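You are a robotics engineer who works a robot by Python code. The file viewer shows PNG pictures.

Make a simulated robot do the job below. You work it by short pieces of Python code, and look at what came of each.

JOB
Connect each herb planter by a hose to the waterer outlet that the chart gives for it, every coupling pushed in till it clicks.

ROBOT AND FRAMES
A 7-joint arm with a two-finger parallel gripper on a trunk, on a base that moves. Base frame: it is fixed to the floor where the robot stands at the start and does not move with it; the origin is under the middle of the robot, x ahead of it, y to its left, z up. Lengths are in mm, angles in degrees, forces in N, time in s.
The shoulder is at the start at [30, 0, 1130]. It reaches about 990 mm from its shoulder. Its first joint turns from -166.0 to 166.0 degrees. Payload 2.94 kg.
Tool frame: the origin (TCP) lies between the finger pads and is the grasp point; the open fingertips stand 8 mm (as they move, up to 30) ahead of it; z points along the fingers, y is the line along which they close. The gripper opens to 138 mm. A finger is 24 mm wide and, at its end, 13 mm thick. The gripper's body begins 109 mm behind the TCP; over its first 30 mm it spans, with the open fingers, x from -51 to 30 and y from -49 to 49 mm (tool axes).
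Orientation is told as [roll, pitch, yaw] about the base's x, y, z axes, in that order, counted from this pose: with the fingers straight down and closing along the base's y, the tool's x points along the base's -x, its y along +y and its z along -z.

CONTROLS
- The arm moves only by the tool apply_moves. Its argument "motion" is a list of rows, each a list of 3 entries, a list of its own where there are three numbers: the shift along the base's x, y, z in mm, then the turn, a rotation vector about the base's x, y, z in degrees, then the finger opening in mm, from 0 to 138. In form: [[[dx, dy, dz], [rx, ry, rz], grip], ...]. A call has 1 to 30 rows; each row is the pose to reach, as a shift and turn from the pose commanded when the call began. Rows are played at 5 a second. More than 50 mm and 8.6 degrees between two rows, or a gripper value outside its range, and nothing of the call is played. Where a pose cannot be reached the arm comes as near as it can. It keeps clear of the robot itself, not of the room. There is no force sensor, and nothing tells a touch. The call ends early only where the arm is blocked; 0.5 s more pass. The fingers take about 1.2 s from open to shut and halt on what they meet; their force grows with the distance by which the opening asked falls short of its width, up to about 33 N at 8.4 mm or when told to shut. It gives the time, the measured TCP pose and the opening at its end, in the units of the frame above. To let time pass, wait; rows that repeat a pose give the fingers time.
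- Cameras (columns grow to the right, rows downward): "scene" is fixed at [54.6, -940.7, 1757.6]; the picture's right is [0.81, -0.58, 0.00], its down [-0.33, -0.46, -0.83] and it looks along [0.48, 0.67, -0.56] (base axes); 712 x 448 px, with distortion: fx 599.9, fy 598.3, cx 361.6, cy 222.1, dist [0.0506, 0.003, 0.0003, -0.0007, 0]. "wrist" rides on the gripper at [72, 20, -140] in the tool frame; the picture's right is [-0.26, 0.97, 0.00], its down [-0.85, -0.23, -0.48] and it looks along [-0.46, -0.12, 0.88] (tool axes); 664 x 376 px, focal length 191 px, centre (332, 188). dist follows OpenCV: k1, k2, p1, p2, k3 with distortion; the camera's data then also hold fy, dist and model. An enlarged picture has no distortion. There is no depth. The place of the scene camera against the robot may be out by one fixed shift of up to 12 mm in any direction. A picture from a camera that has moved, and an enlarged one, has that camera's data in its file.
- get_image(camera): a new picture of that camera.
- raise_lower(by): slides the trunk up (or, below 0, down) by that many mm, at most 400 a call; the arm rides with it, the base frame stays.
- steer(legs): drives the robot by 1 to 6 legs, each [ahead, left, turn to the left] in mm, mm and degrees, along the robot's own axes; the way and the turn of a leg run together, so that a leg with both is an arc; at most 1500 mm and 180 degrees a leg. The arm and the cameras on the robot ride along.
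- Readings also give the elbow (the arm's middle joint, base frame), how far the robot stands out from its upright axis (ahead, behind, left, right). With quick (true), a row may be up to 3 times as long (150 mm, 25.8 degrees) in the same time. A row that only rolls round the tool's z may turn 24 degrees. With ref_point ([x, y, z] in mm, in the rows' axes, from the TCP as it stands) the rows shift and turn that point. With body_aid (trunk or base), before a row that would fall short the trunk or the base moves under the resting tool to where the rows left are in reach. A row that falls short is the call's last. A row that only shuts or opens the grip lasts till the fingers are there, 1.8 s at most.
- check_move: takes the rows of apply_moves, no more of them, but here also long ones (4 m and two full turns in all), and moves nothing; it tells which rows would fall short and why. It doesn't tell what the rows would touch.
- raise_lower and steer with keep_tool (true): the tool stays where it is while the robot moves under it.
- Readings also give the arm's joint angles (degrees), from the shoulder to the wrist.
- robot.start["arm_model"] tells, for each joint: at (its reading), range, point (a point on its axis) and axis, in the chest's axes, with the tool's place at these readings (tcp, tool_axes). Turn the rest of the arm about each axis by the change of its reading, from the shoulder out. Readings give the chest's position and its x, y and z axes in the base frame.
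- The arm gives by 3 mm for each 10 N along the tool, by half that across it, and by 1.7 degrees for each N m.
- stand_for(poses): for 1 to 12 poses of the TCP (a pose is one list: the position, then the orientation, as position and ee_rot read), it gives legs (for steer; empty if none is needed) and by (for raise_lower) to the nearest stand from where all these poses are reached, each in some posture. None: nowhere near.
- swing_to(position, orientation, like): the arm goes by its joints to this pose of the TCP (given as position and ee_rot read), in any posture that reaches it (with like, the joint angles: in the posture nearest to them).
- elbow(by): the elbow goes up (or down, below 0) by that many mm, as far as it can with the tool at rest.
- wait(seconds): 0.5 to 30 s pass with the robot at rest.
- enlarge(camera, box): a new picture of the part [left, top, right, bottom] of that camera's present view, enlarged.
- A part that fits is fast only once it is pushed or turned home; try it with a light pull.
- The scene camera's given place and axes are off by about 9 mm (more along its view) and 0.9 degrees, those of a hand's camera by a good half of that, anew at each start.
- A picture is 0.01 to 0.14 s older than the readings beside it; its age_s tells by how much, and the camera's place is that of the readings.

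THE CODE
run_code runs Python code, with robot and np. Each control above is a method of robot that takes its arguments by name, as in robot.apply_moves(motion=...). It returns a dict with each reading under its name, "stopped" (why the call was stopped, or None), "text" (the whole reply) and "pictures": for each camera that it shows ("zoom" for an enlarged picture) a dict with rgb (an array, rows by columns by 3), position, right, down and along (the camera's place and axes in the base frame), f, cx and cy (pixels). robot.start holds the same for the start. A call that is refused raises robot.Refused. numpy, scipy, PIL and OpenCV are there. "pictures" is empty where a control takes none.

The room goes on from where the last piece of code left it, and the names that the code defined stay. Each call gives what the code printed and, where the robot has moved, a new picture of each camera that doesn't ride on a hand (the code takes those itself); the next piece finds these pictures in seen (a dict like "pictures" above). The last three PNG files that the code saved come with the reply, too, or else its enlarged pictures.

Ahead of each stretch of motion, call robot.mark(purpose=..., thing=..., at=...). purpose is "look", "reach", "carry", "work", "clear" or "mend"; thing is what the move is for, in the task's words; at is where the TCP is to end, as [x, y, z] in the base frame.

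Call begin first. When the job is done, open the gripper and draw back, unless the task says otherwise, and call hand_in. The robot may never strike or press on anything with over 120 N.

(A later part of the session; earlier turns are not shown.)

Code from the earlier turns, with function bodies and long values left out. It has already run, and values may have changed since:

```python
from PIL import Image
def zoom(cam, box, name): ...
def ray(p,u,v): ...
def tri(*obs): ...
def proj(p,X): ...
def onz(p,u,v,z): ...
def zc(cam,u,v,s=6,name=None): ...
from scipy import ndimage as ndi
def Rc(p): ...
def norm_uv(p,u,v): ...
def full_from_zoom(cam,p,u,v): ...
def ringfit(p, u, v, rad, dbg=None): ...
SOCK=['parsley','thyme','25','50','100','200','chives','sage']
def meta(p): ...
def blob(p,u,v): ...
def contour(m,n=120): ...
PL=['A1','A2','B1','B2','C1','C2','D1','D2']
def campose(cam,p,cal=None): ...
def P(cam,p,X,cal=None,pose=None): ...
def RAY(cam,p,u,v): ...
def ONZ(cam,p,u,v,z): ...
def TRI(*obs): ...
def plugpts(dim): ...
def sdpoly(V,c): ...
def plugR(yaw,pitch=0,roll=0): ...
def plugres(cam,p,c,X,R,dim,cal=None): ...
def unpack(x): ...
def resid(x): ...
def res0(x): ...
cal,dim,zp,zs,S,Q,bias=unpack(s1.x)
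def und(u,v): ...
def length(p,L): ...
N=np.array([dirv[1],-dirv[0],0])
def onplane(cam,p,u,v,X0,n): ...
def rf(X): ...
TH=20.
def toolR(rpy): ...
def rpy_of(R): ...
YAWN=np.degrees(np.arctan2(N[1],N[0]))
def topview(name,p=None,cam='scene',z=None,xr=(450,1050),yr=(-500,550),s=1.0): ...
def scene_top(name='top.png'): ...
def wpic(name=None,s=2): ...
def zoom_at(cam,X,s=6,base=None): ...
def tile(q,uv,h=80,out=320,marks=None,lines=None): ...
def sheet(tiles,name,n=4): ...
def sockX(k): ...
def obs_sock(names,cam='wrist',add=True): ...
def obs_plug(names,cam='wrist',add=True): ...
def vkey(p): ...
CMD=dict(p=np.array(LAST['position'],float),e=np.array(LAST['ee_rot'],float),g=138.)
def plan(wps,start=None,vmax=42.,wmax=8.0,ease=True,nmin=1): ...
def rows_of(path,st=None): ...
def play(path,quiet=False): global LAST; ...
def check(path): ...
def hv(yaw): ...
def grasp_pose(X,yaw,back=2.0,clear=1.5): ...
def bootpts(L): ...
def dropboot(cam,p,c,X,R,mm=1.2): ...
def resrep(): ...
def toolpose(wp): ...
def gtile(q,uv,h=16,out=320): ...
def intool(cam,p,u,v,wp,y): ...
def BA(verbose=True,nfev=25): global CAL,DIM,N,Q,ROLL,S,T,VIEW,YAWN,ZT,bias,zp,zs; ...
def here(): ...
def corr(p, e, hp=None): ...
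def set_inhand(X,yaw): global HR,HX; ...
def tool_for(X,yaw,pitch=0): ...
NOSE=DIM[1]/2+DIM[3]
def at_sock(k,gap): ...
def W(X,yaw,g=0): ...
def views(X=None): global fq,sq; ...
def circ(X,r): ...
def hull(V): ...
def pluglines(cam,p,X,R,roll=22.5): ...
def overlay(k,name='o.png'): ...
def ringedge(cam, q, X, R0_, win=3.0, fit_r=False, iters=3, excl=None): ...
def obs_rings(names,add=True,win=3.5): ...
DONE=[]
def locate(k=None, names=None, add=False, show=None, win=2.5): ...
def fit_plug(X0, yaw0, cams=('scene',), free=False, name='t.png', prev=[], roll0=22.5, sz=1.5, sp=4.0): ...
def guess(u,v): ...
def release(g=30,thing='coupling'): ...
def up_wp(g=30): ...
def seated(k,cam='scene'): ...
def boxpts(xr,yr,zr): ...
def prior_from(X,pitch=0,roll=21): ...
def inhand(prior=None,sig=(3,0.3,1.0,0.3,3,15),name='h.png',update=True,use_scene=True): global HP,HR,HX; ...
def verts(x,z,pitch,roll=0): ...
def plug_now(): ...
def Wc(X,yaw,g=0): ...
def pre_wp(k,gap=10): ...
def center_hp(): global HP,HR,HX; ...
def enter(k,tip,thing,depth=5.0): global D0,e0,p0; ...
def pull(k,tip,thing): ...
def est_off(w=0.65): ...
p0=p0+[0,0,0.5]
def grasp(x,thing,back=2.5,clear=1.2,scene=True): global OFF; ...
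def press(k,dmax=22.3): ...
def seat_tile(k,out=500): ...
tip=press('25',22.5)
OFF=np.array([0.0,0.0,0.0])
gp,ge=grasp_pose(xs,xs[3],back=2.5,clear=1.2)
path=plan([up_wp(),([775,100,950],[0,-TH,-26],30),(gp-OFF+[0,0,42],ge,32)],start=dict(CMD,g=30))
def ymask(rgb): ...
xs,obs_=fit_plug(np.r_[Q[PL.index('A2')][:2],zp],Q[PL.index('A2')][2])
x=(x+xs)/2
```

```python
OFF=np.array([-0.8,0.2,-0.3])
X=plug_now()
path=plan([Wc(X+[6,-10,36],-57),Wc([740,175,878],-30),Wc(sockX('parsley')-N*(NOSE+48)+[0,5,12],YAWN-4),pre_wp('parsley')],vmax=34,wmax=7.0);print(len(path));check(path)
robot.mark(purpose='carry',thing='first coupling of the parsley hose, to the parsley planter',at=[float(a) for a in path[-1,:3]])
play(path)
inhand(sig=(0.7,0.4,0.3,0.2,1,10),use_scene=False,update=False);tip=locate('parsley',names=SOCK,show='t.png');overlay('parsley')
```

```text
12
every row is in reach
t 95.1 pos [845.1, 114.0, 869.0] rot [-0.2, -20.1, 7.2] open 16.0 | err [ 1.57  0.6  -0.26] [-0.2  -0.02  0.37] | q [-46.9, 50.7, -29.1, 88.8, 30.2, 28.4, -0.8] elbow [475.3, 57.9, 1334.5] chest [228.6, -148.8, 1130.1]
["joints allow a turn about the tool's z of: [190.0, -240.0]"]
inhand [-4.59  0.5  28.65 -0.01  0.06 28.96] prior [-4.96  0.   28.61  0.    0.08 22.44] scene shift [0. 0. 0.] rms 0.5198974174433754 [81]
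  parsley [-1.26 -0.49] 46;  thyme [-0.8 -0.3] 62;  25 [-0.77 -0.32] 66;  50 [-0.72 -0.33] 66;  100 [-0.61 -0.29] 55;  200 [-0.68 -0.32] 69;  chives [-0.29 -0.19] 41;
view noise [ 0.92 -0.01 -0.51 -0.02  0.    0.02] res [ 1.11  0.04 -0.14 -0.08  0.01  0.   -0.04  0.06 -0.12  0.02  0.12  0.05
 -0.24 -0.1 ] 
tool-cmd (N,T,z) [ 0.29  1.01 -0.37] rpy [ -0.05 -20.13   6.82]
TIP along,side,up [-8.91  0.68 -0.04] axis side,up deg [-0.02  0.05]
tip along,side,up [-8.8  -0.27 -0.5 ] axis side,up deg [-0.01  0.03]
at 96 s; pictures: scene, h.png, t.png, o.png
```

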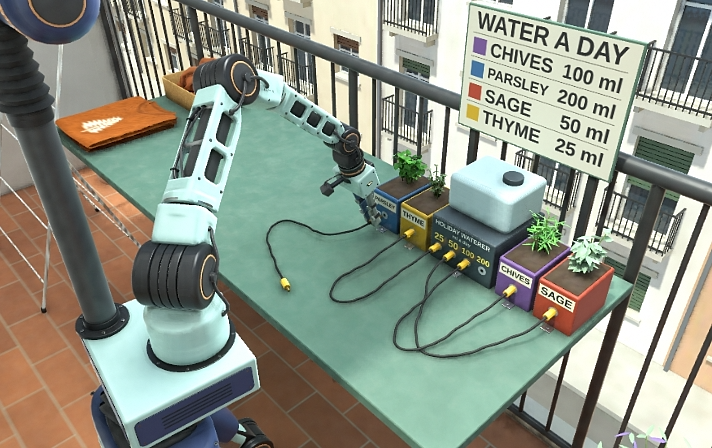

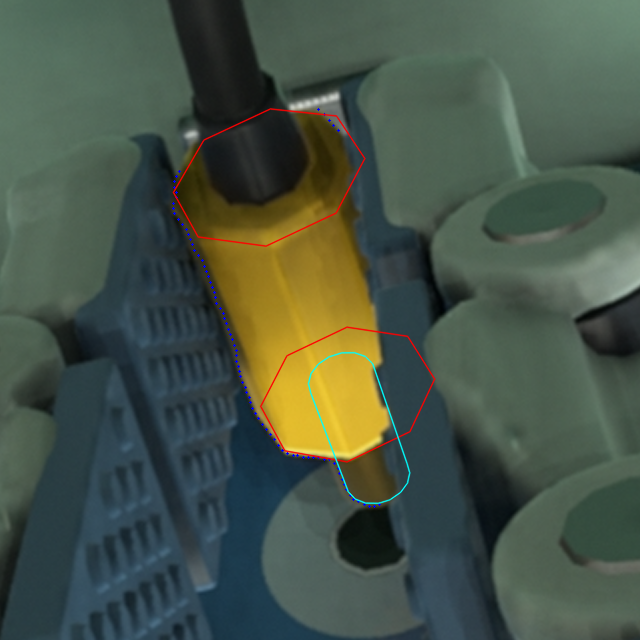

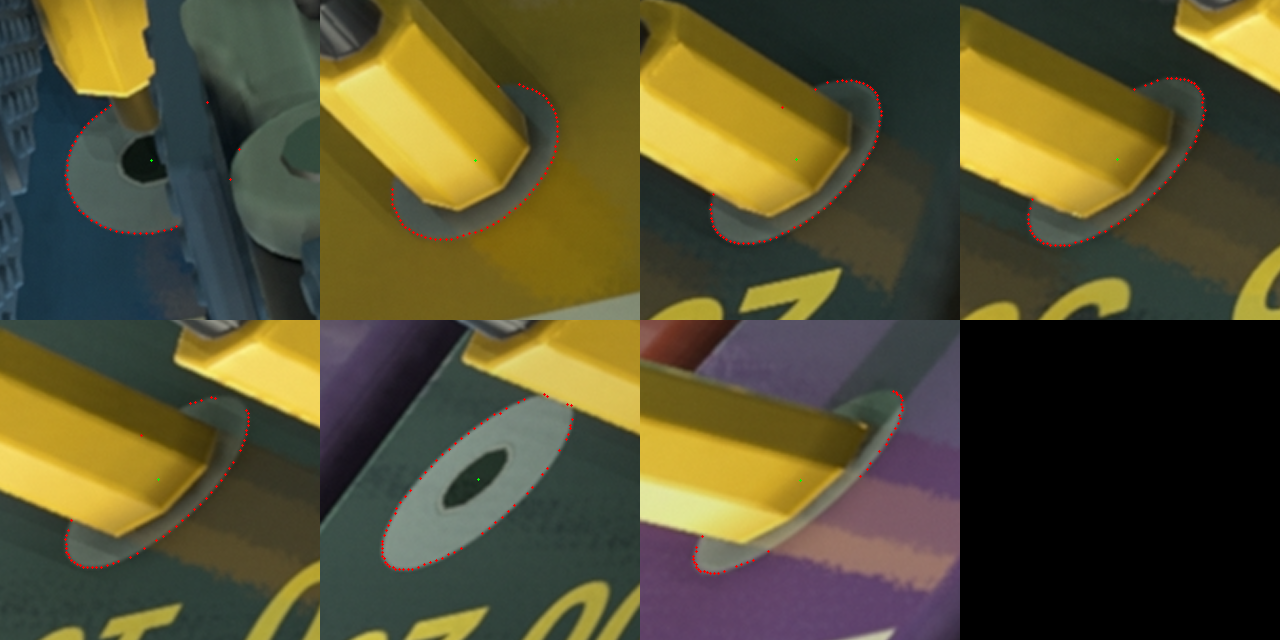

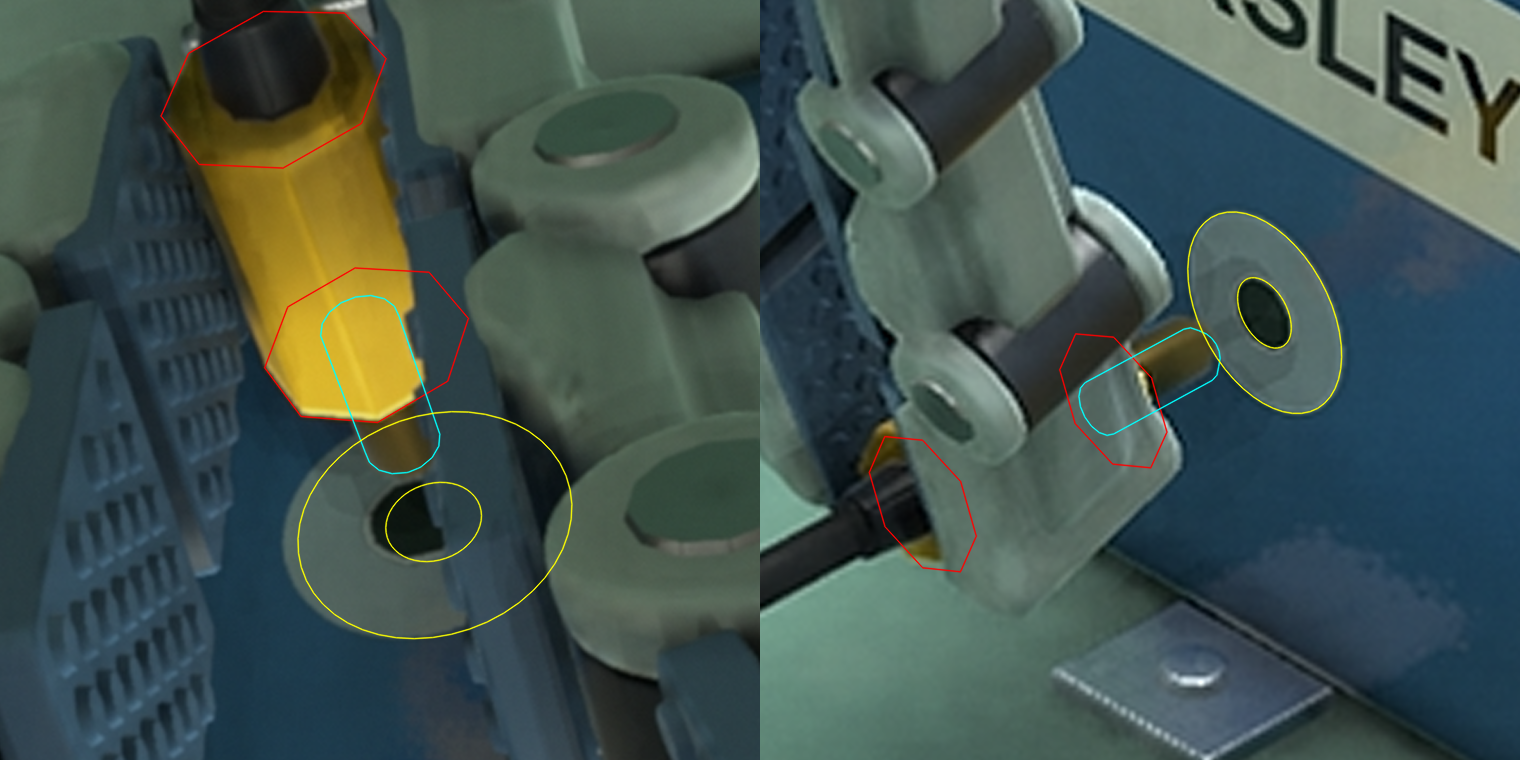

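```python
DONE=[]
tip=enter('parsley',tip+[0,0.3,0],'first coupling of the parsley hose, push into the parsley planter')
```

```text
t 96.7 pos [856.7, 114.2, 869.8] rot [0.0, -19.9, 7.0] open 16.0 | err [-0.76  0.12  0.5 ] [0.   0.18 0.17] | q [-45.6, 52.0, -28.9, 86.0, 30.1, 30.0, -0.7] elbow [481.8, 53.2, 1327.6] chest [228.3, -148.8, 1130.1]
["joints allow a turn about the tool's z of: [190.0, -230.0]"]
  parsley [-0.27 -0.39] 35;  thyme [ 0.3  -0.18] 64;  25 [ 0.67 -0.05] 66;  50 [0.91 0.02] 66;  100 [1.31 0.2 ] 54;  200 [1.58 0.17] 73;  chives [2.5  0.42] 43;
view noise [ 0.25  0.1  -0.63 -0.02 -0.05  0.06] res [ 0.74  0.13 -0.16  0.14 -0.05  0.1  -0.    0.07 -0.02 -0.22 -0.1   0.03
 -0.12 -0.25] 
tool-cmd (N,T,z) [-1.76  0.84 -0.14] rpy [ -0.06 -19.86   6.88]
TIP along,side,up [ 2.83 -0.43  0.04] axis side,up deg [ 0.04 -0.22]
tip along,side,up [ 3.15 -0.53 -0.52] axis side,up deg [ 0.12 -0.23]
at 97 s; pictures: scene, o.png
```

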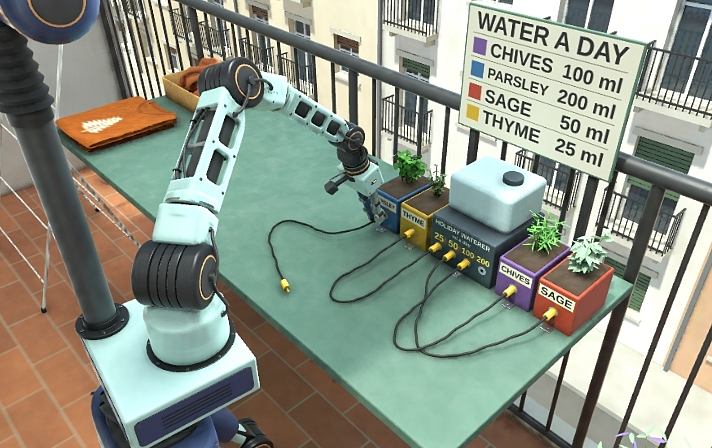

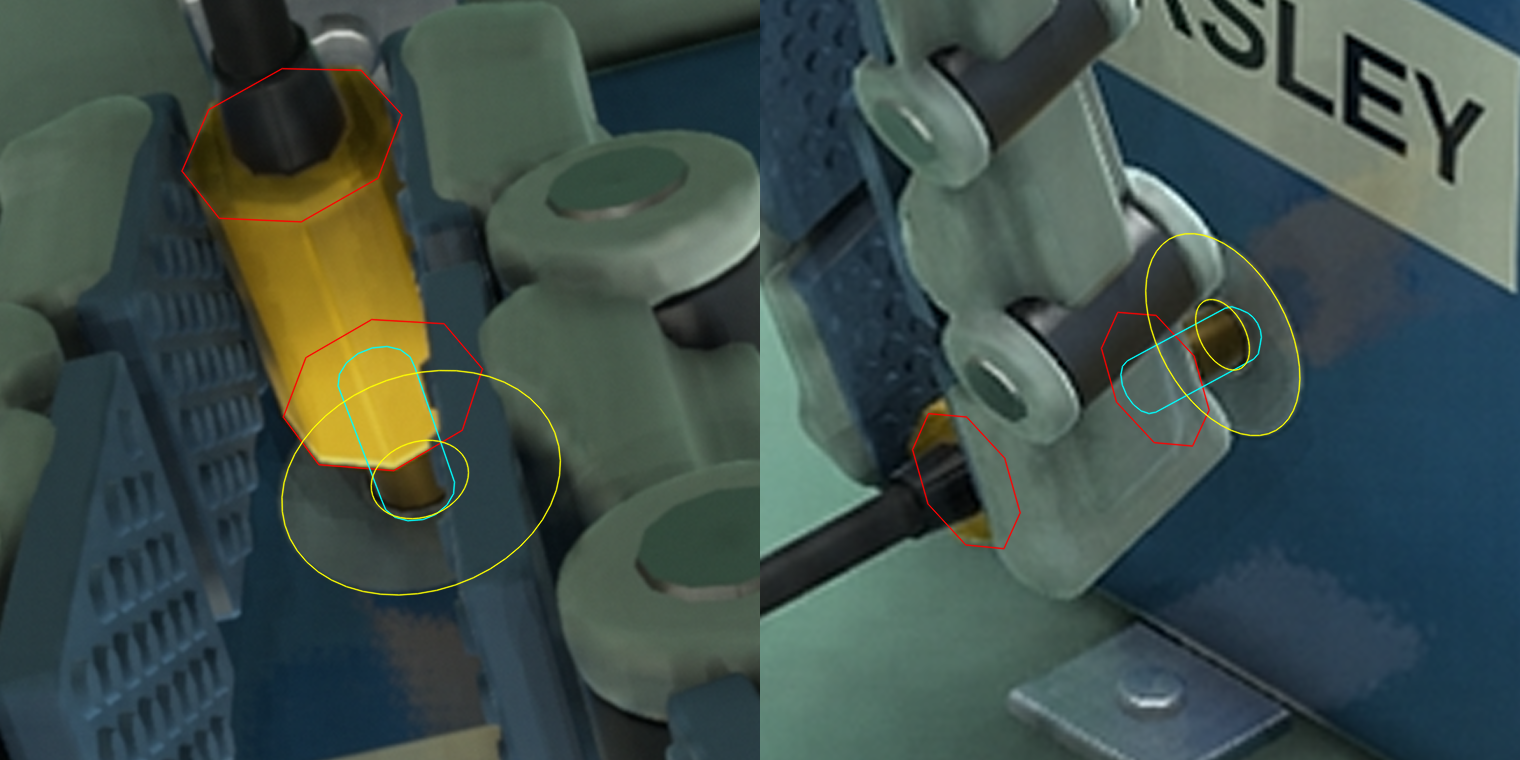

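```python
tip=press('parsley',22.7)
if tip[0]>13.2: t2=pull('parsley',tip,'parsley coupling, light pull to check')
scene_top()
```

```text
t 97.8 pos [867.0, 116.3, 868.6] rot [0.1, -20.2, 6.9] open 16.0 | err [-8.04  0.11 -0.9 ] [0.1  1.08 0.07] | q [-44.6, 53.2, -28.6, 83.5, 30.0, 30.8, -0.7] elbow [490.8, 50.6, 1322.3] chest [227.9, -149.6, 1129.1]
["joints allow a turn about the tool's z of: [190.0, -230.0]"]
  parsley [ 2.85 -2.64] 19;  thyme [0.51 0.46] 62;  25 [0.59 0.29] 66;  50 [0.64 0.28] 62;  100 [0.69 0.27] 54;  200 [0.57 0.18] 63;  chives [0.76 0.18] 41;
view noise [-0.26 -0.14 -0.05  0.02 -0.01 -0.02] res [-0.18 -0.3  -0.12  0.04 -0.08  0.   -0.05 -0.01  0.2   0.11  0.04  0.06] 
tool-cmd (N,T,z) [-8.42  0.67 -0.56] rpy [  0.11 -20.09   6.82]
TIP along,side,up [13.97 -0.53 -0.01] axis side,up deg [0.03 0.01]
tip along,side,up [14.2  -0.29  0.13] axis side,up deg [0.02 0.03]
t 98.6 pos [866.8, 116.1, 868.6] rot [0.3, -20.5, 6.9] open 16.0 | err [ 3.91  1.37 -0.7 ] [ 0.3  -0.42  0.07] | q [-44.6, 52.5, -28.2, 84.6, 30.1, 29.8, -1.0] elbow [490.2, 51.0, 1321.5] chest [229.2, -150.3, 1129.7]
["joints allow a turn about the tool's z of: [190.0, -230.0]"]
  parsley [ 2.21 -1.53] 19;  thyme [-0.21  1.6 ] 63;  25 [-0.15  1.61] 64;  50 [-0.11  1.68] 62;  100 [-0.14  1.72] 53;  200 [-0.29  1.72] 68;  chives [-0.13  1.88] 42;
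view noise [ 0.06 -0.79  0.37  0.09  0.07  0.04] res [-0.15 -0.27 -0.04 -0.05 -0.06 -0.07  0.08 -0.08  0.3   0.   -0.05 -0.05] 
tool-cmd (N,T,z) [ 3.54  0.52 -0.25] rpy [  0.36 -20.39   6.83]
TIP along,side,up [13.83 -0.51  0.32] axis side,up deg [0.13 0.31]
moved back by 0.13902331860062844
at 99 s; pictures: scene, o.png, top.png
```

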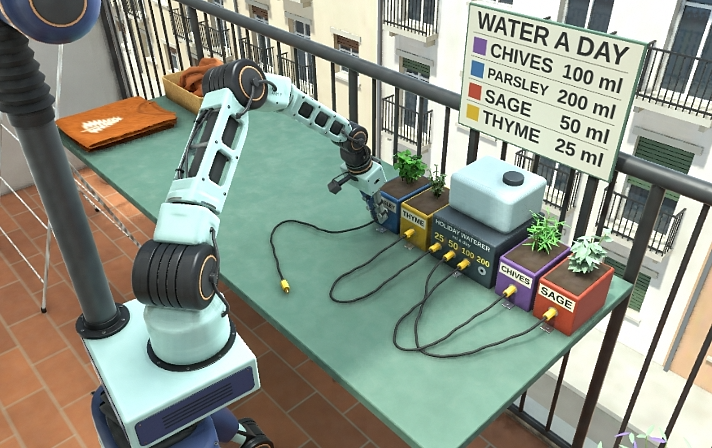

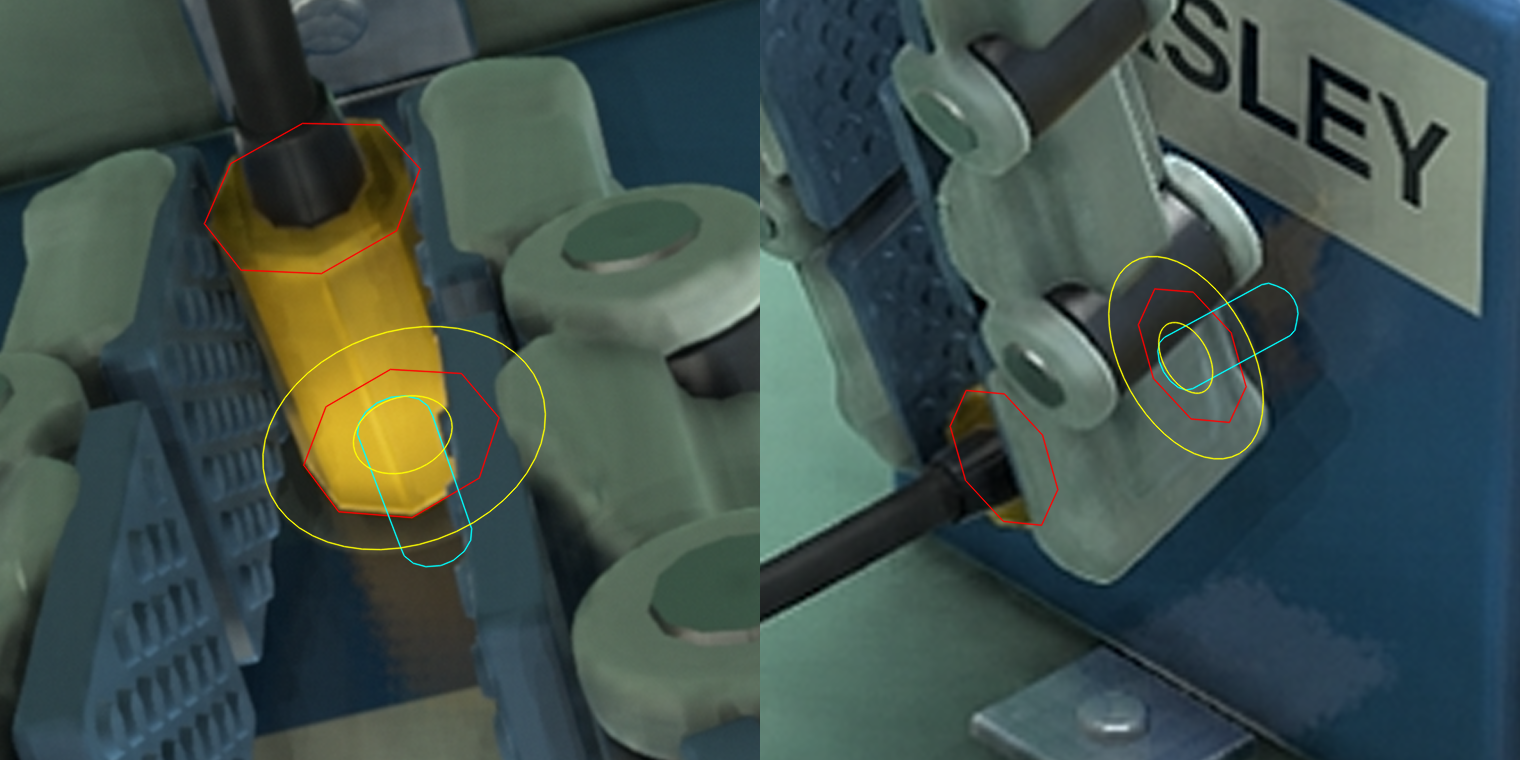

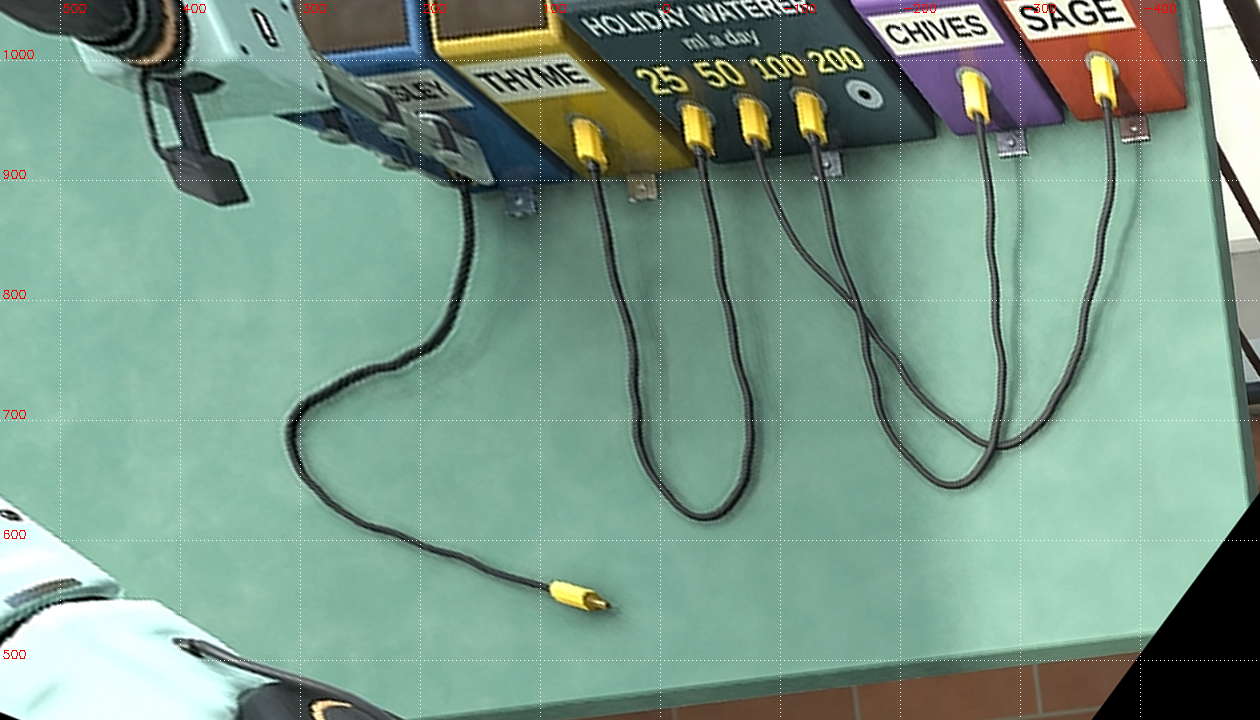

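```python
OFF=np.array([0.0,0.0,0.0])
xs,obs_=fit_plug(guess(285,286),-108)
gp,ge=grasp_pose(xs,xs[3],back=2.5,clear=1.2)
path=plan([up_wp(),([705,95,940],[0,-TH,-50],30),(gp-OFF+[0,0,42],ge,32)],start=dict(CMD,g=30));print(len(path));check(path)
release(30,'parsley coupling')
robot.mark(purpose='reach',thing='second coupling of the parsley hose',at=[float(a) for a in gp])
play(path)
x,ob=fit_plug(xs[:3],xs[3],cams=('wrist',),prev=obs_,sz=0.6)
seated('parsley');sheet([seat_tile('parsley'),seat_tile('thyme')],'s.png',2)
```

```text
plug [ 551.5    65.46  806.96 -106.54   -0.34   24.41] rms 0.34042686358366303
17
every row is in reach
t 103.3 pos [554.3, 78.1, 873.4] rot [0.2, -20.1, -106.7] open 30.4 | err [-0.84  0.41 -1.5 ] [ 0.2  -0.1  -0.16] | q [-93.4, 59.8, -65.8, 112.6, 45.3, 63.9, 111.0] elbow [273.2, 170.1, 1297.9] chest [228.4, -149.6, 1131.7]
["joints allow a turn about the tool's z of: [80.0, -360.0]"]
plug [ 551.53   65.43  806.94 -106.58   -0.23   25.23] rms 0.35072894091624185
parsley gap,roll,yaw,pitch [-0.75 23.21  0.07 -0.04] med 0.13348901733569568
at 103 s; pictures: scene, t.png, s.png
```

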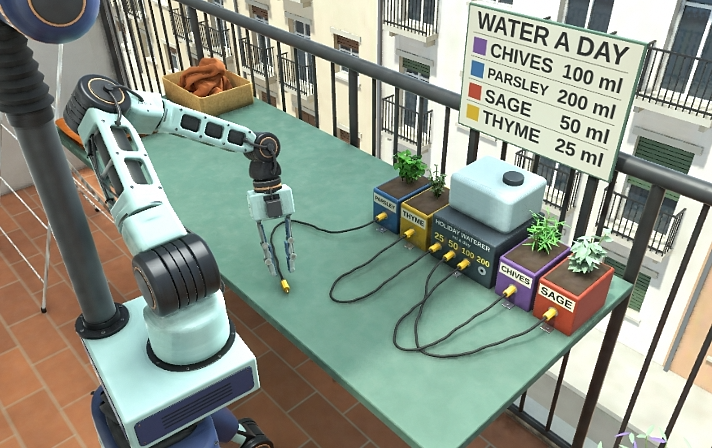

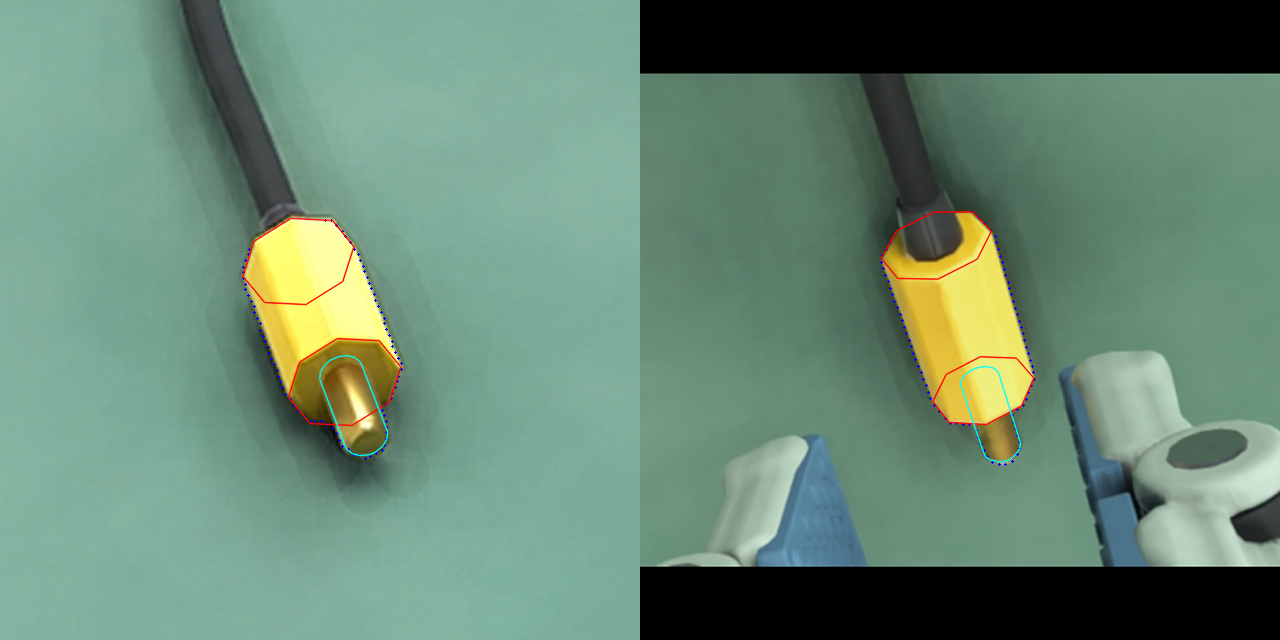

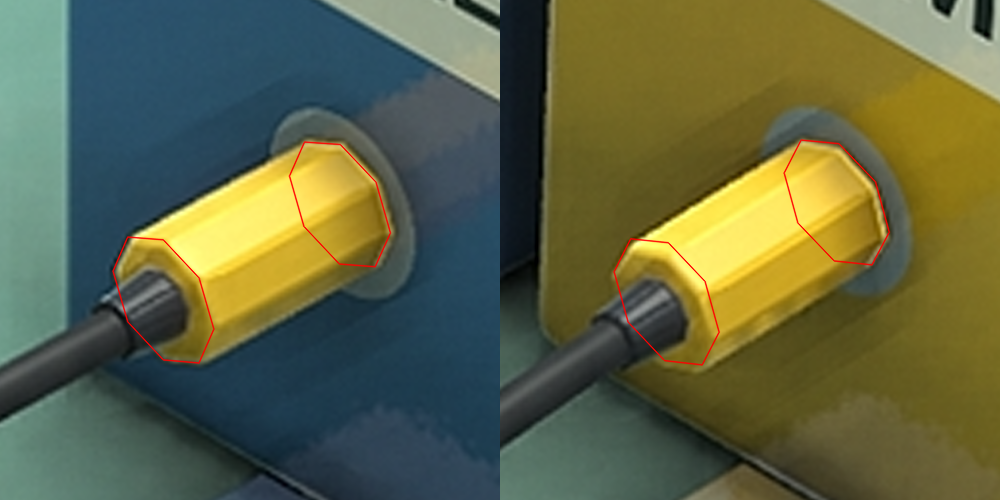

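```python
x=(x+xs)/2
grasp(x,'second coupling of the parsley hose')
```

```text
offset [-1.37  0.09 -1.78] cam [-2.72 -0.12 -3.65]
t 104.9 pos [555.4, 77.2, 834.0] rot [0.2, -20.3, -106.5] open 16.2 | err [-1.12 -0.38 -0.67] [ 0.2  -0.3   0.06] | q [-90.8, 63.1, -61.3, 112.0, 48.5, 60.3, 110.3] elbow [287.6, 177.9, 1280.6] chest [228.5, -149.6, 1131.7]
["joints allow a turn about the tool's z of: [70.0, -360.0]"]
offset [-0.88  0.29 -0.41] cam [-0.79  1.1  -0.2 ]
inhand [-3.17  0.65 29.43  0.03 -0.93 23.77] prior [-3.06  0.   29.38  0.   -0.28 21.  ] scene shift [-1.29 -0.03 -1.53] rms 0.475906445546693 [80, 66]
at 105 s; pictures: scene, h.png
```

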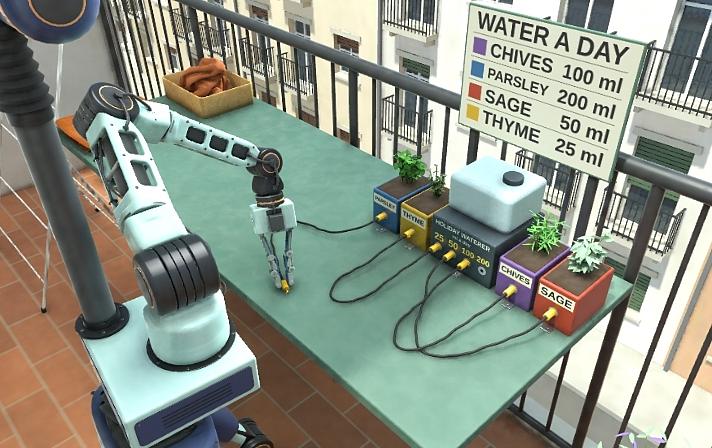

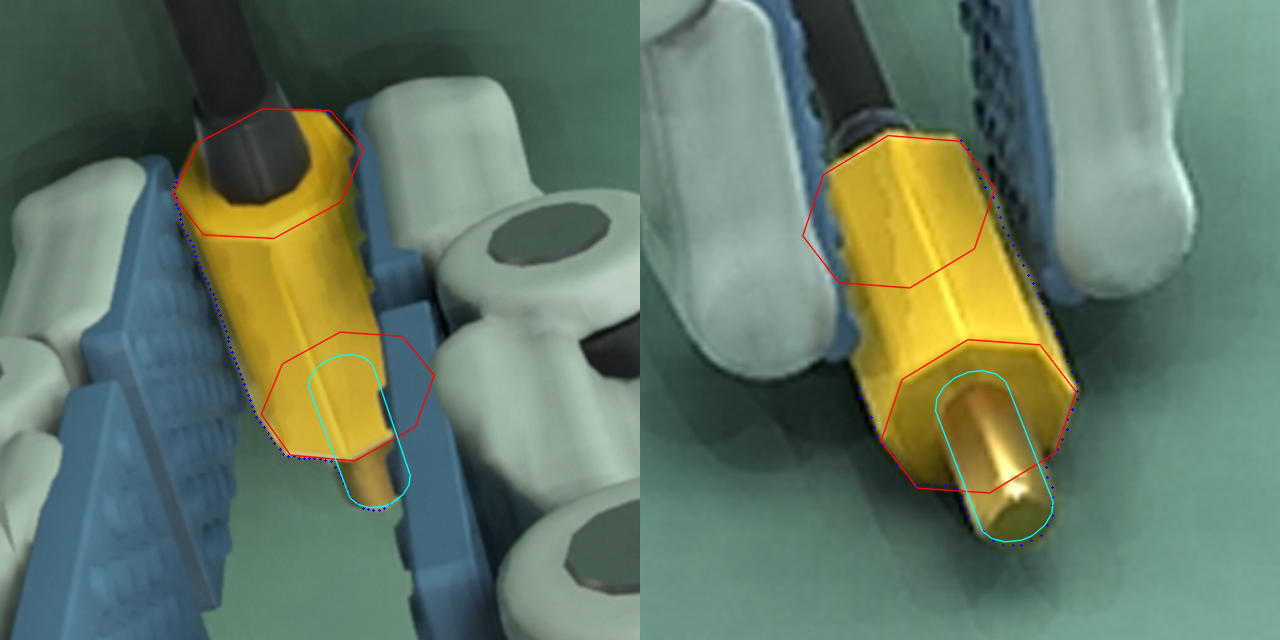

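```python
OFF=np.array([-0.9,0.3,-0.7]);inhand(prior_from(np.r_[x[:2],zp],-0.3),sig=(2,0.4,0.3,0.2,1.0,15));center_hp()
OFF=np.array([-0.5,0.4,-0.5])
X=plug_now()
path=plan([Wc(X+[3,-10,50],-100),Wc([630,-60,935],-62),Wc([750,-195,915],-18),Wc(sockX('200')-N*(NOSE+52)+[0,-3,16],YAWN-1),pre_wp('200')],vmax=36,wmax=7.5);print(len(path));check(path)
robot.mark(purpose='carry',thing='second coupling of the parsley hose, to the 200 ml outlet',at=[float(a) for a in path[-1,:3]])
play(path)
inhand(sig=(0.7,0.4,0.3,0.2,1,10),use_scene=False,update=False);tip=locate('200',show='t.png');overlay('200')
```

```text
inhand [-3.35  0.54 29.85  0.04 -1.1  24.46] prior [-3.08  0.   29.81  0.   -0.3  21.  ] scene shift [-1.22 -0.07 -1.12] rms 0.445643907738099 [80, 68]
19
every row is in reach
t 109.4 pos [883.7, -210.5, 872.4] rot [0.0, -18.8, 7.0] open 16.2 | err [ 0.16 -0.66  0.95] [0.   0.1  0.17] | q [-2.9, 45.5, -14.6, 92.0, 32.0, 28.2, -39.3] elbow [537.6, -144.4, 1357.1] chest [228.6, -148.9, 1128.6]
["joints allow a turn about the tool's z of: [230.0, -200.0]"]
inhand [-3.26  0.57 29.88 -0.08 -0.48 32.33] prior [-3.35  0.   29.85  0.   -1.1  24.46] scene shift [0. 0. 0.] rms 0.48663845228291897 [81]
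  thyme [-1.29  1.32] 66;  25 [-1.16  1.36] 65;  50 [-1.12  1.42] 65;  100 [-0.99  1.44] 43;  200 [-1.04  1.43] 42;  chives [-0.74  1.53] 62;  sage [-0.36  1.67] 65;
view noise [ 0.66 -0.99  0.38  0.07  0.01  0.02] res [-0.33  0.05  0.03  0.02  0.17 -0.13  0.07 -0.07  0.55 -0.09  0.17 -0.13
 -0.16 -0.23] 
tool-cmd (N,T,z) [-0.31  1.3   0.94] rpy [  0.04 -18.92   6.75]
TIP along,side,up [-9.85  0.83  1.46] axis side,up deg [-0.06  0.02]
tip along,side,up [-9.48 -0.09  2.58] axis side,up deg [-0.06  0.09]
at 110 s; pictures: scene, h.png, t.png, o.png
```

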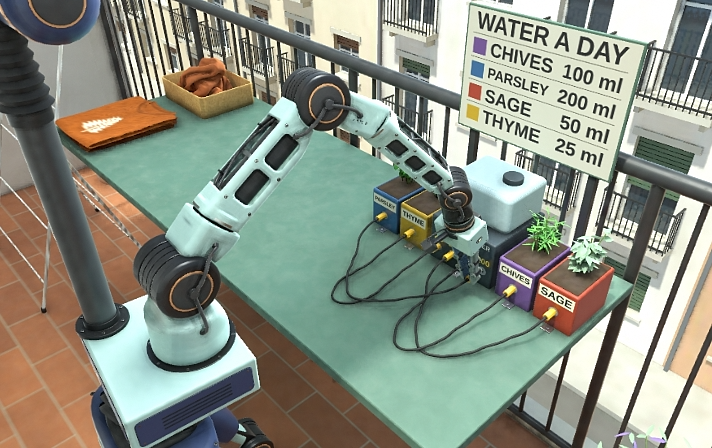

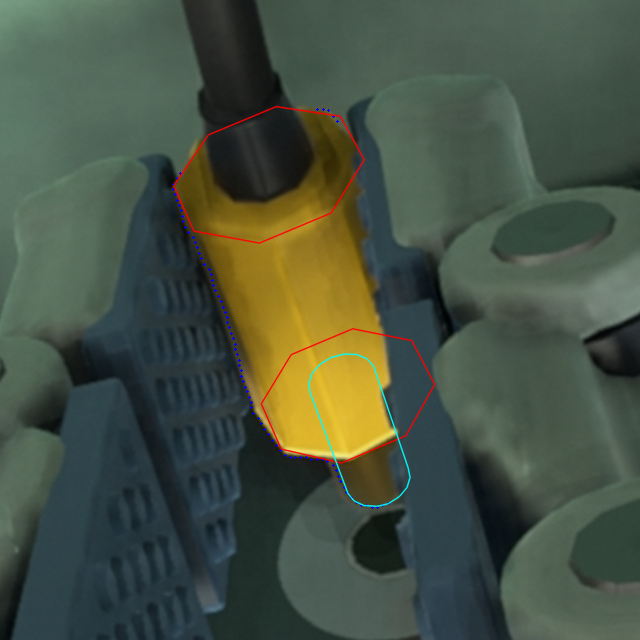

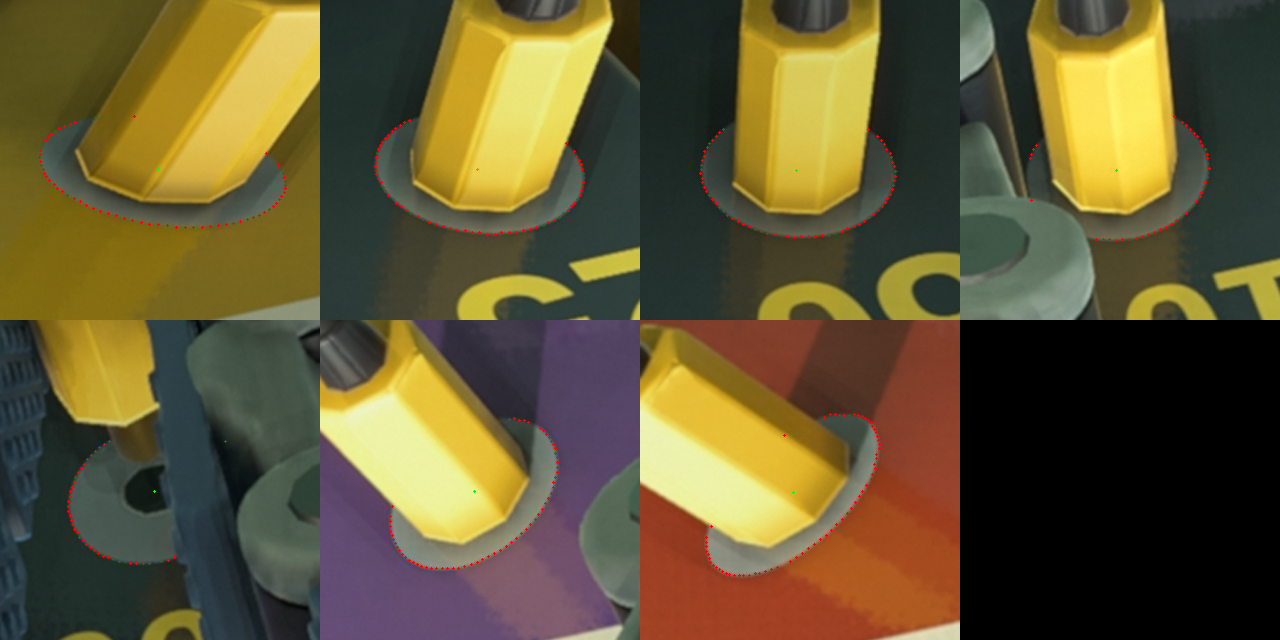

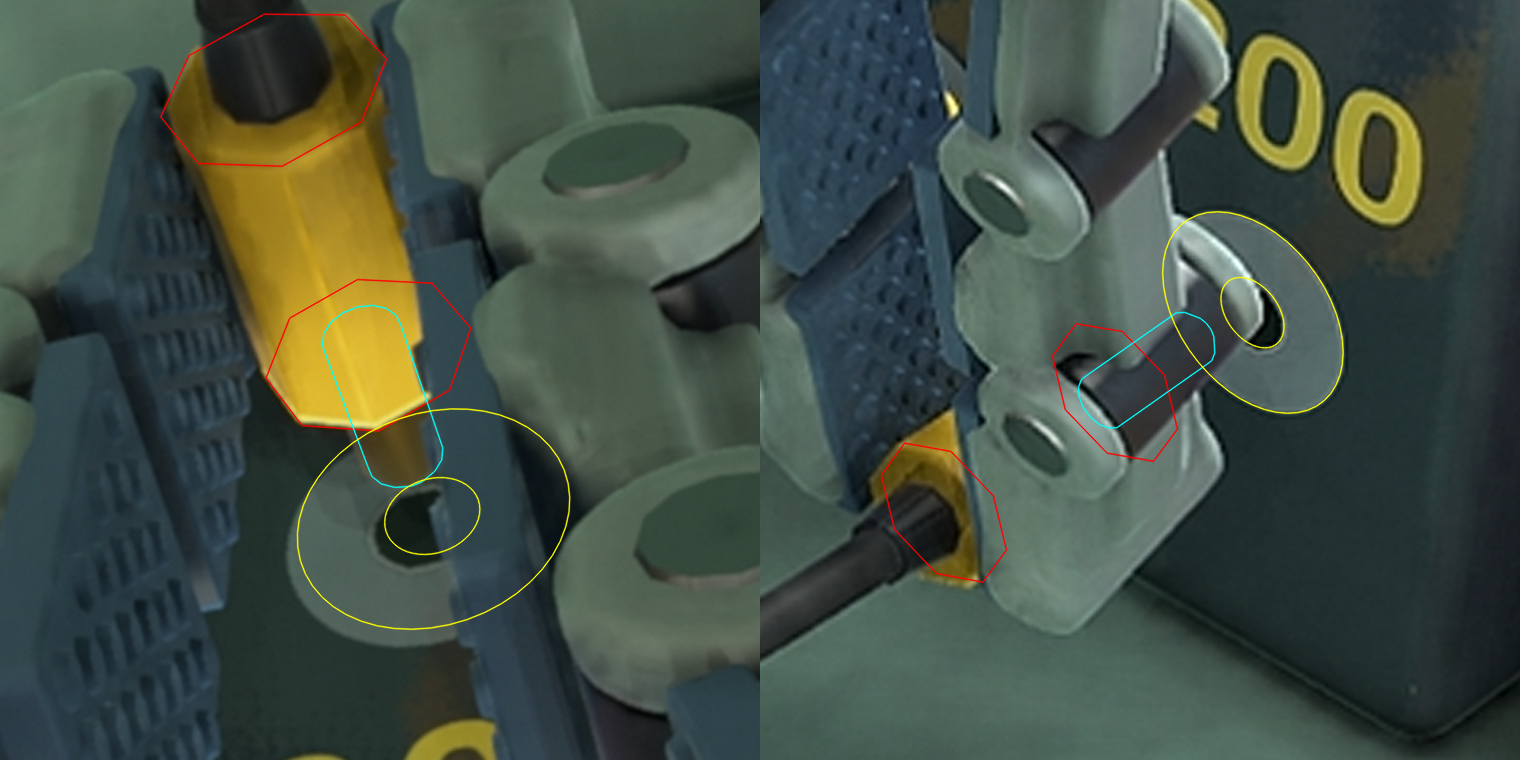

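```python
tip=enter('200',tip+[0,0.2,-0.25],'second coupling of the parsley hose, push into the 200 ml outlet')
```

```text
t 110.8 pos [897.5, -208.7, 870.4] rot [0.0, -18.8, 6.8] open 16.2 | err [-0.91  0.39  0.15] [ 0.    0.1  -0.03] | q [-3.3, 47.6, -15.2, 88.5, 31.6, 29.9, -37.8] elbow [544.6, -140.9, 1348.8] chest [228.1, -148.8, 1128.7]
["joints allow a turn about the tool's z of: [230.0, -200.0]"]
  thyme [-0.21  0.67] 65;  25 [-0.17  0.56] 65;  50 [-0.2   0.56] 66;  100 [-0.17  0.56] 63;  200 [-0.32  0.47] 33;  chives [-0.2   0.46] 60;  sage [-0.18  0.4 ] 62;
view noise [ 0.19 -0.33  0.31  0.02 -0.02 -0.03] res [-0.21 -0.1  -0.05  0.04  0.05 -0.05 -0.05 -0.09  0.48 -0.03  0.05 -0.02
 -0.06  0.01] 
tool-cmd (N,T,z) [-1.42  1.4   0.54] rpy [  0.08 -18.77   6.71]
TIP along,side,up [ 3.82 -0.11 -0.26] axis side,up deg [-0.09 -0.12]
tip along,side,up [ 3.82 -0.28  0.25] axis side,up deg [-0.1 -0.1]
at 111 s; pictures: scene, o.png
```

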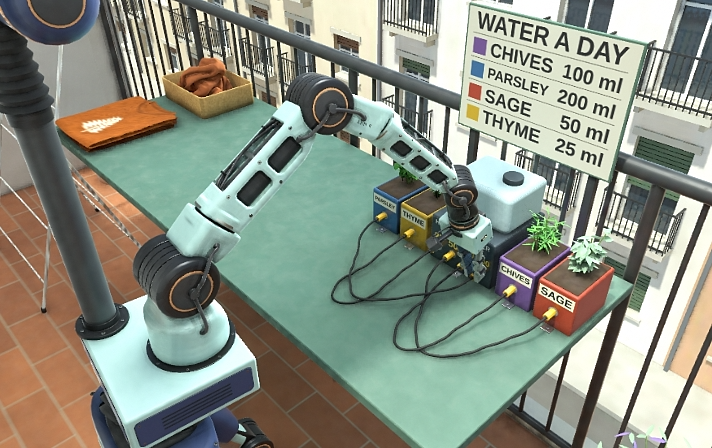

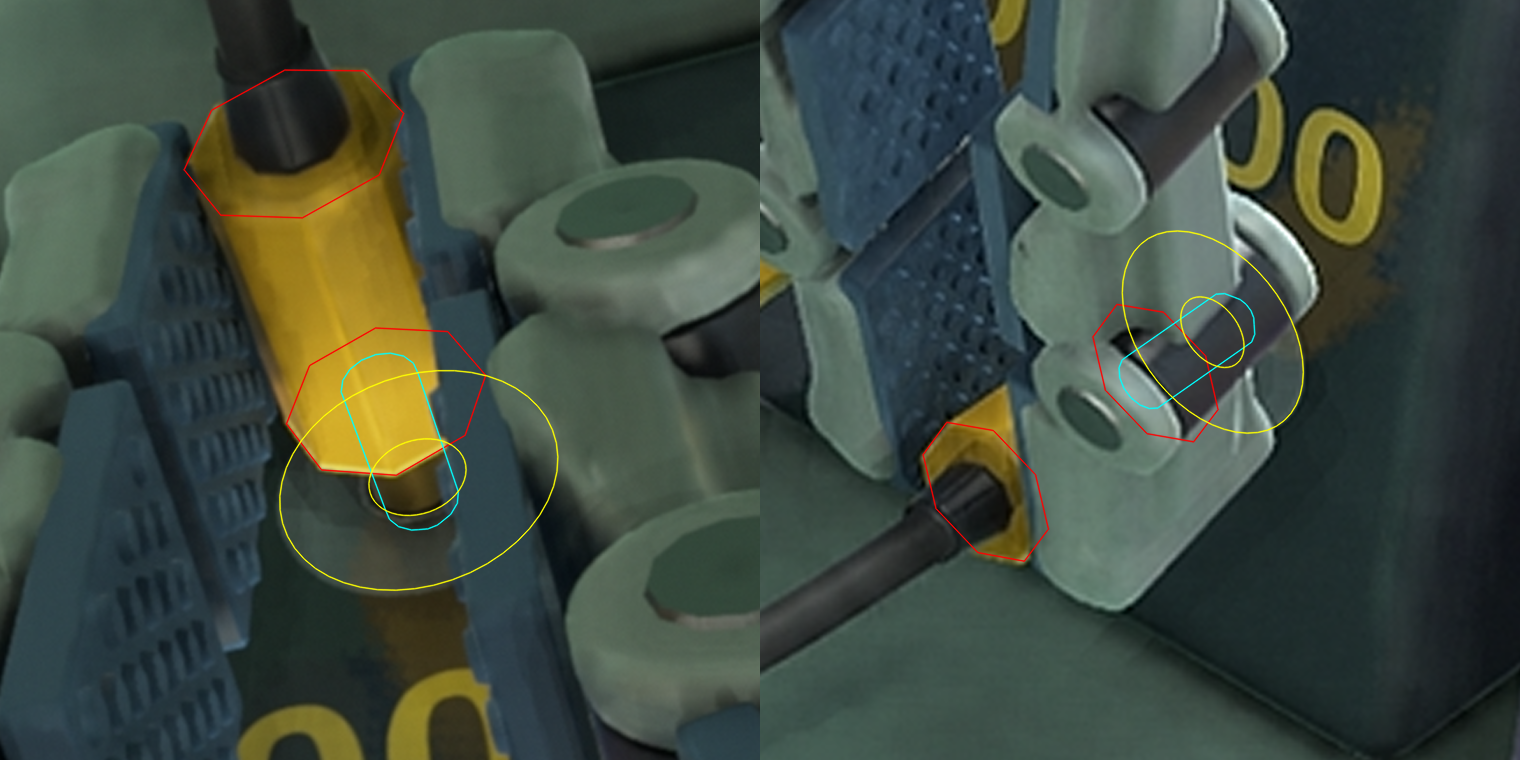

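```python
p0=p0+[0,0,0.3]
tip=press('200',22.7)
if tip[0]>13.2: t2=pull('200',tip,'200 ml coupling, light pull to check')
```

```text
t 112.0 pos [907.9, -206.0, 869.8] rot [0.0, -18.9, 6.8] open 16.2 | err [-8.08  0.99 -0.95] [ 0.    1.2  -0.03] | q [-3.5, 49.1, -15.5, 85.9, 31.2, 31.0, -36.7] elbow [550.2, -140.6, 1337.5] chest [226.8, -149.1, 1128.9]
["joints allow a turn about the tool's z of: [230.0, -200.0]"]
  thyme [ 2.15 -0.48] 54;  25 [ 1.38 -0.51] 61;  50 [ 1.07 -0.47] 57;  100 [ 0.86 -0.47] 61;  200 [ 2.29 -0.34] 14;  chives [ 0.38 -0.52] 63;  sage [ 0.36 -0.52] 60;
view noise [-0.18  0.32  0.57 -0.05 -0.12 -0.  ] res [-0.4   0.12  0.09  0.07  0.15 -0.07  0.04 -0.04  0.11  0.05 -0.11  0.09] 
tool-cmd (N,T,z) [-9.67  1.25 -0.76] rpy [  0.07 -18.94   6.68]
TIP along,side,up [13.34 -0.28 -0.93] axis side,up deg [-0.12  0.05]
tip along,side,up [12.75  0.5  -0.85] axis side,up deg [-0.03  0.02]
t 112.7 pos [905.7, -207.1, 870.9] rot [0.0, -19.3, 6.8] open 16.2 | err [2.48 1.42 0.35] [ 0.   -0.4  -0.03] | q [-3.2, 48.2, -15.0, 87.2, 31.4, 29.9, -37.3] elbow [550.4, -142.8, 1344.4] chest [230.0, -149.7, 1129.1]
["joints allow a turn about the tool's z of: [230.0, -200.0]"]
  thyme [-0.78  0.18] 66;  25 [-0.26 -0.1 ] 66;  50 [-0.09 -0.19] 67;  100 [ 0.19 -0.35] 65;  200 [ 0.45 -0.45] 22;  chives [ 0.8  -0.74] 62;  sage [ 1.34 -1.02] 64;
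view noise [-0.16  0.27 -1.22 -0.05 -0.06 -0.1 ] res [-0.05 -0.22  0.   -0.04  0.25 -0.13  0.09  0.04 -0.02  0.25 -0.45  0.4 ] 
tool-cmd (N,T,z) [ 3.19  1.28 -0.17] rpy [ -0.14 -19.31   6.77]
TIP along,side,up [13.52 -0.33 -0.28] axis side,up deg [-0.1   0.41]
moved back by -0.17615116939739828
at 113 s; pictures: scene, o.png
```

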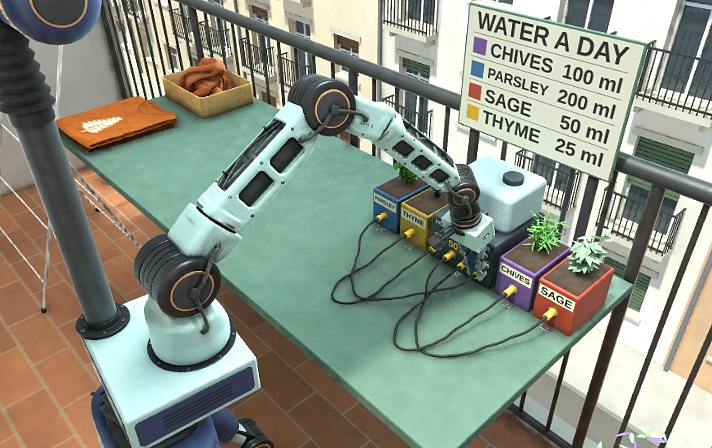

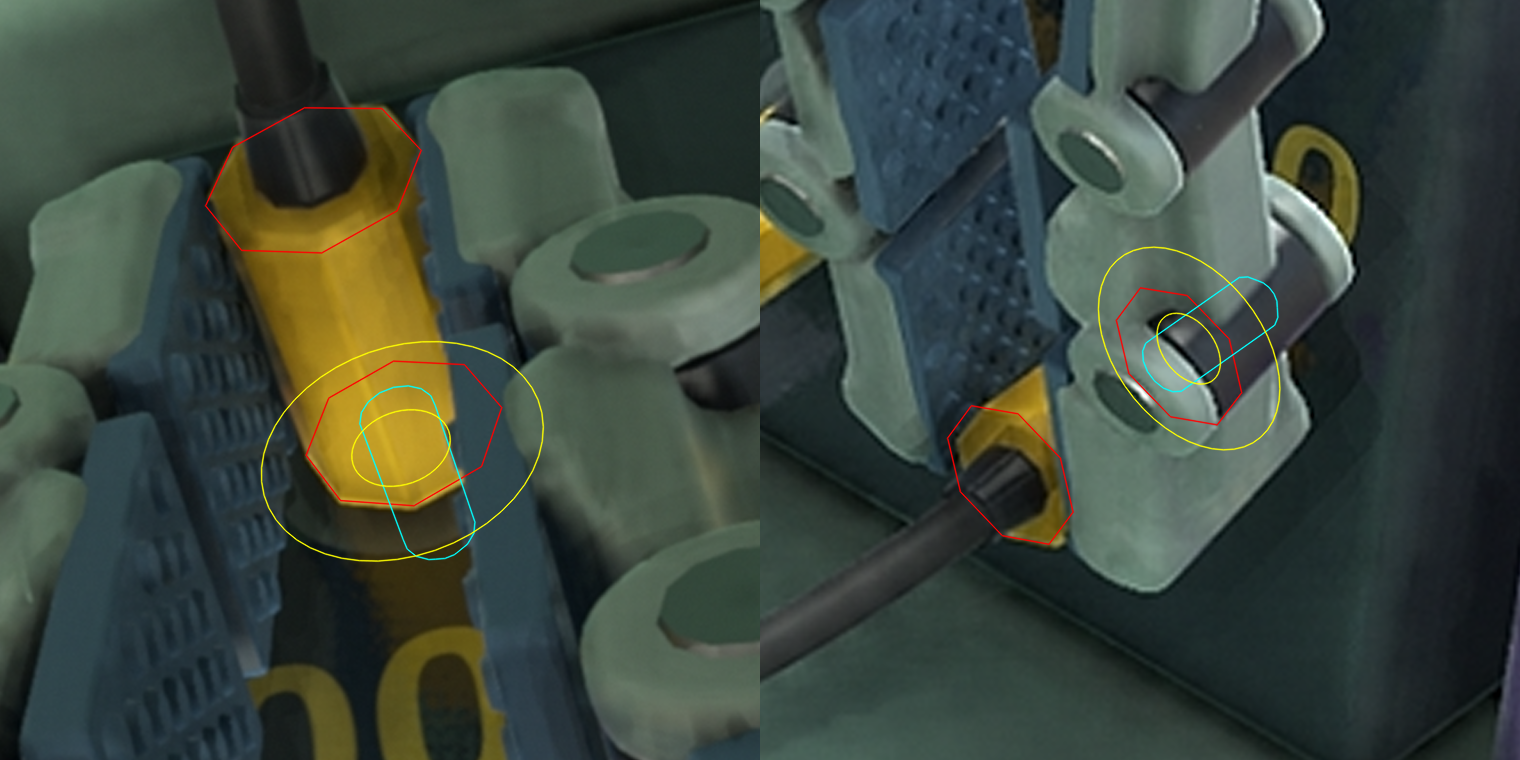

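```python
release(30,'200 ml coupling')
end=np.array([630.,-140,1120])
path=plan([up_wp(),([800,-195,1000],[0,-14,5],70),(end,[0,-5,3],100)]);check(path)
robot.mark(purpose='clear',thing='hoses and waterer',at=[float(a) for a in end])
play(path)
for k in ['parsley','50','100','200','chives','sage']: seated(k)
sheet([seat_tile(k,380) for k in SOCK],'s.png',4)
p=robot.enlarge(camera='scene',box=[315,165,630,375])['pictures']['zoom'];Image.fromarray(p['rgb']).resize((1424,898),Image.LANCZOS).save('a.png')
scene_top()
```

```text
every row is in reach
t 115.9 pos [630.3, -142.3, 1119.7] rot [0.0, -5.1, 3.1] open 99.6 | err [ 0.3 -2.3 -0.3] [ 0.  -0.1  0.1] | q [-29.6, -4.3, -26.9, 116.0, -2.0, 62.8, 0.2] elbow [269.8, -162.5, 1492.5] chest [229.3, -148.5, 1129.8]
["joints allow a turn about the tool's z of: [170.0, -170.0]"]
parsley gap,roll,yaw,pitch [-137.43 -133.45    0.07   -0.11] med 112.26875736235075
50 gap,roll,yaw,pitch [-0.63 20.06 -0.04 -0.66] med 0.21420844691324334
100 gap,roll,yaw,pitch [-0.28 21.03 -0.1  -2.42] med 0.223275037390803
200 gap,roll,yaw,pitch [ 0.   19.39 -0.06 -0.22] med 0.26966279233647966
chives gap,roll,yaw,pitch [-0.63 25.26  0.07 -1.61] med 0.22788989772722024
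sage gap,roll,yaw,pitch [-0.25 21.39 -0.52 -0.23] med 0.321598066356823
at 116 s; pictures: scene, s.png, a.png, top.png
```

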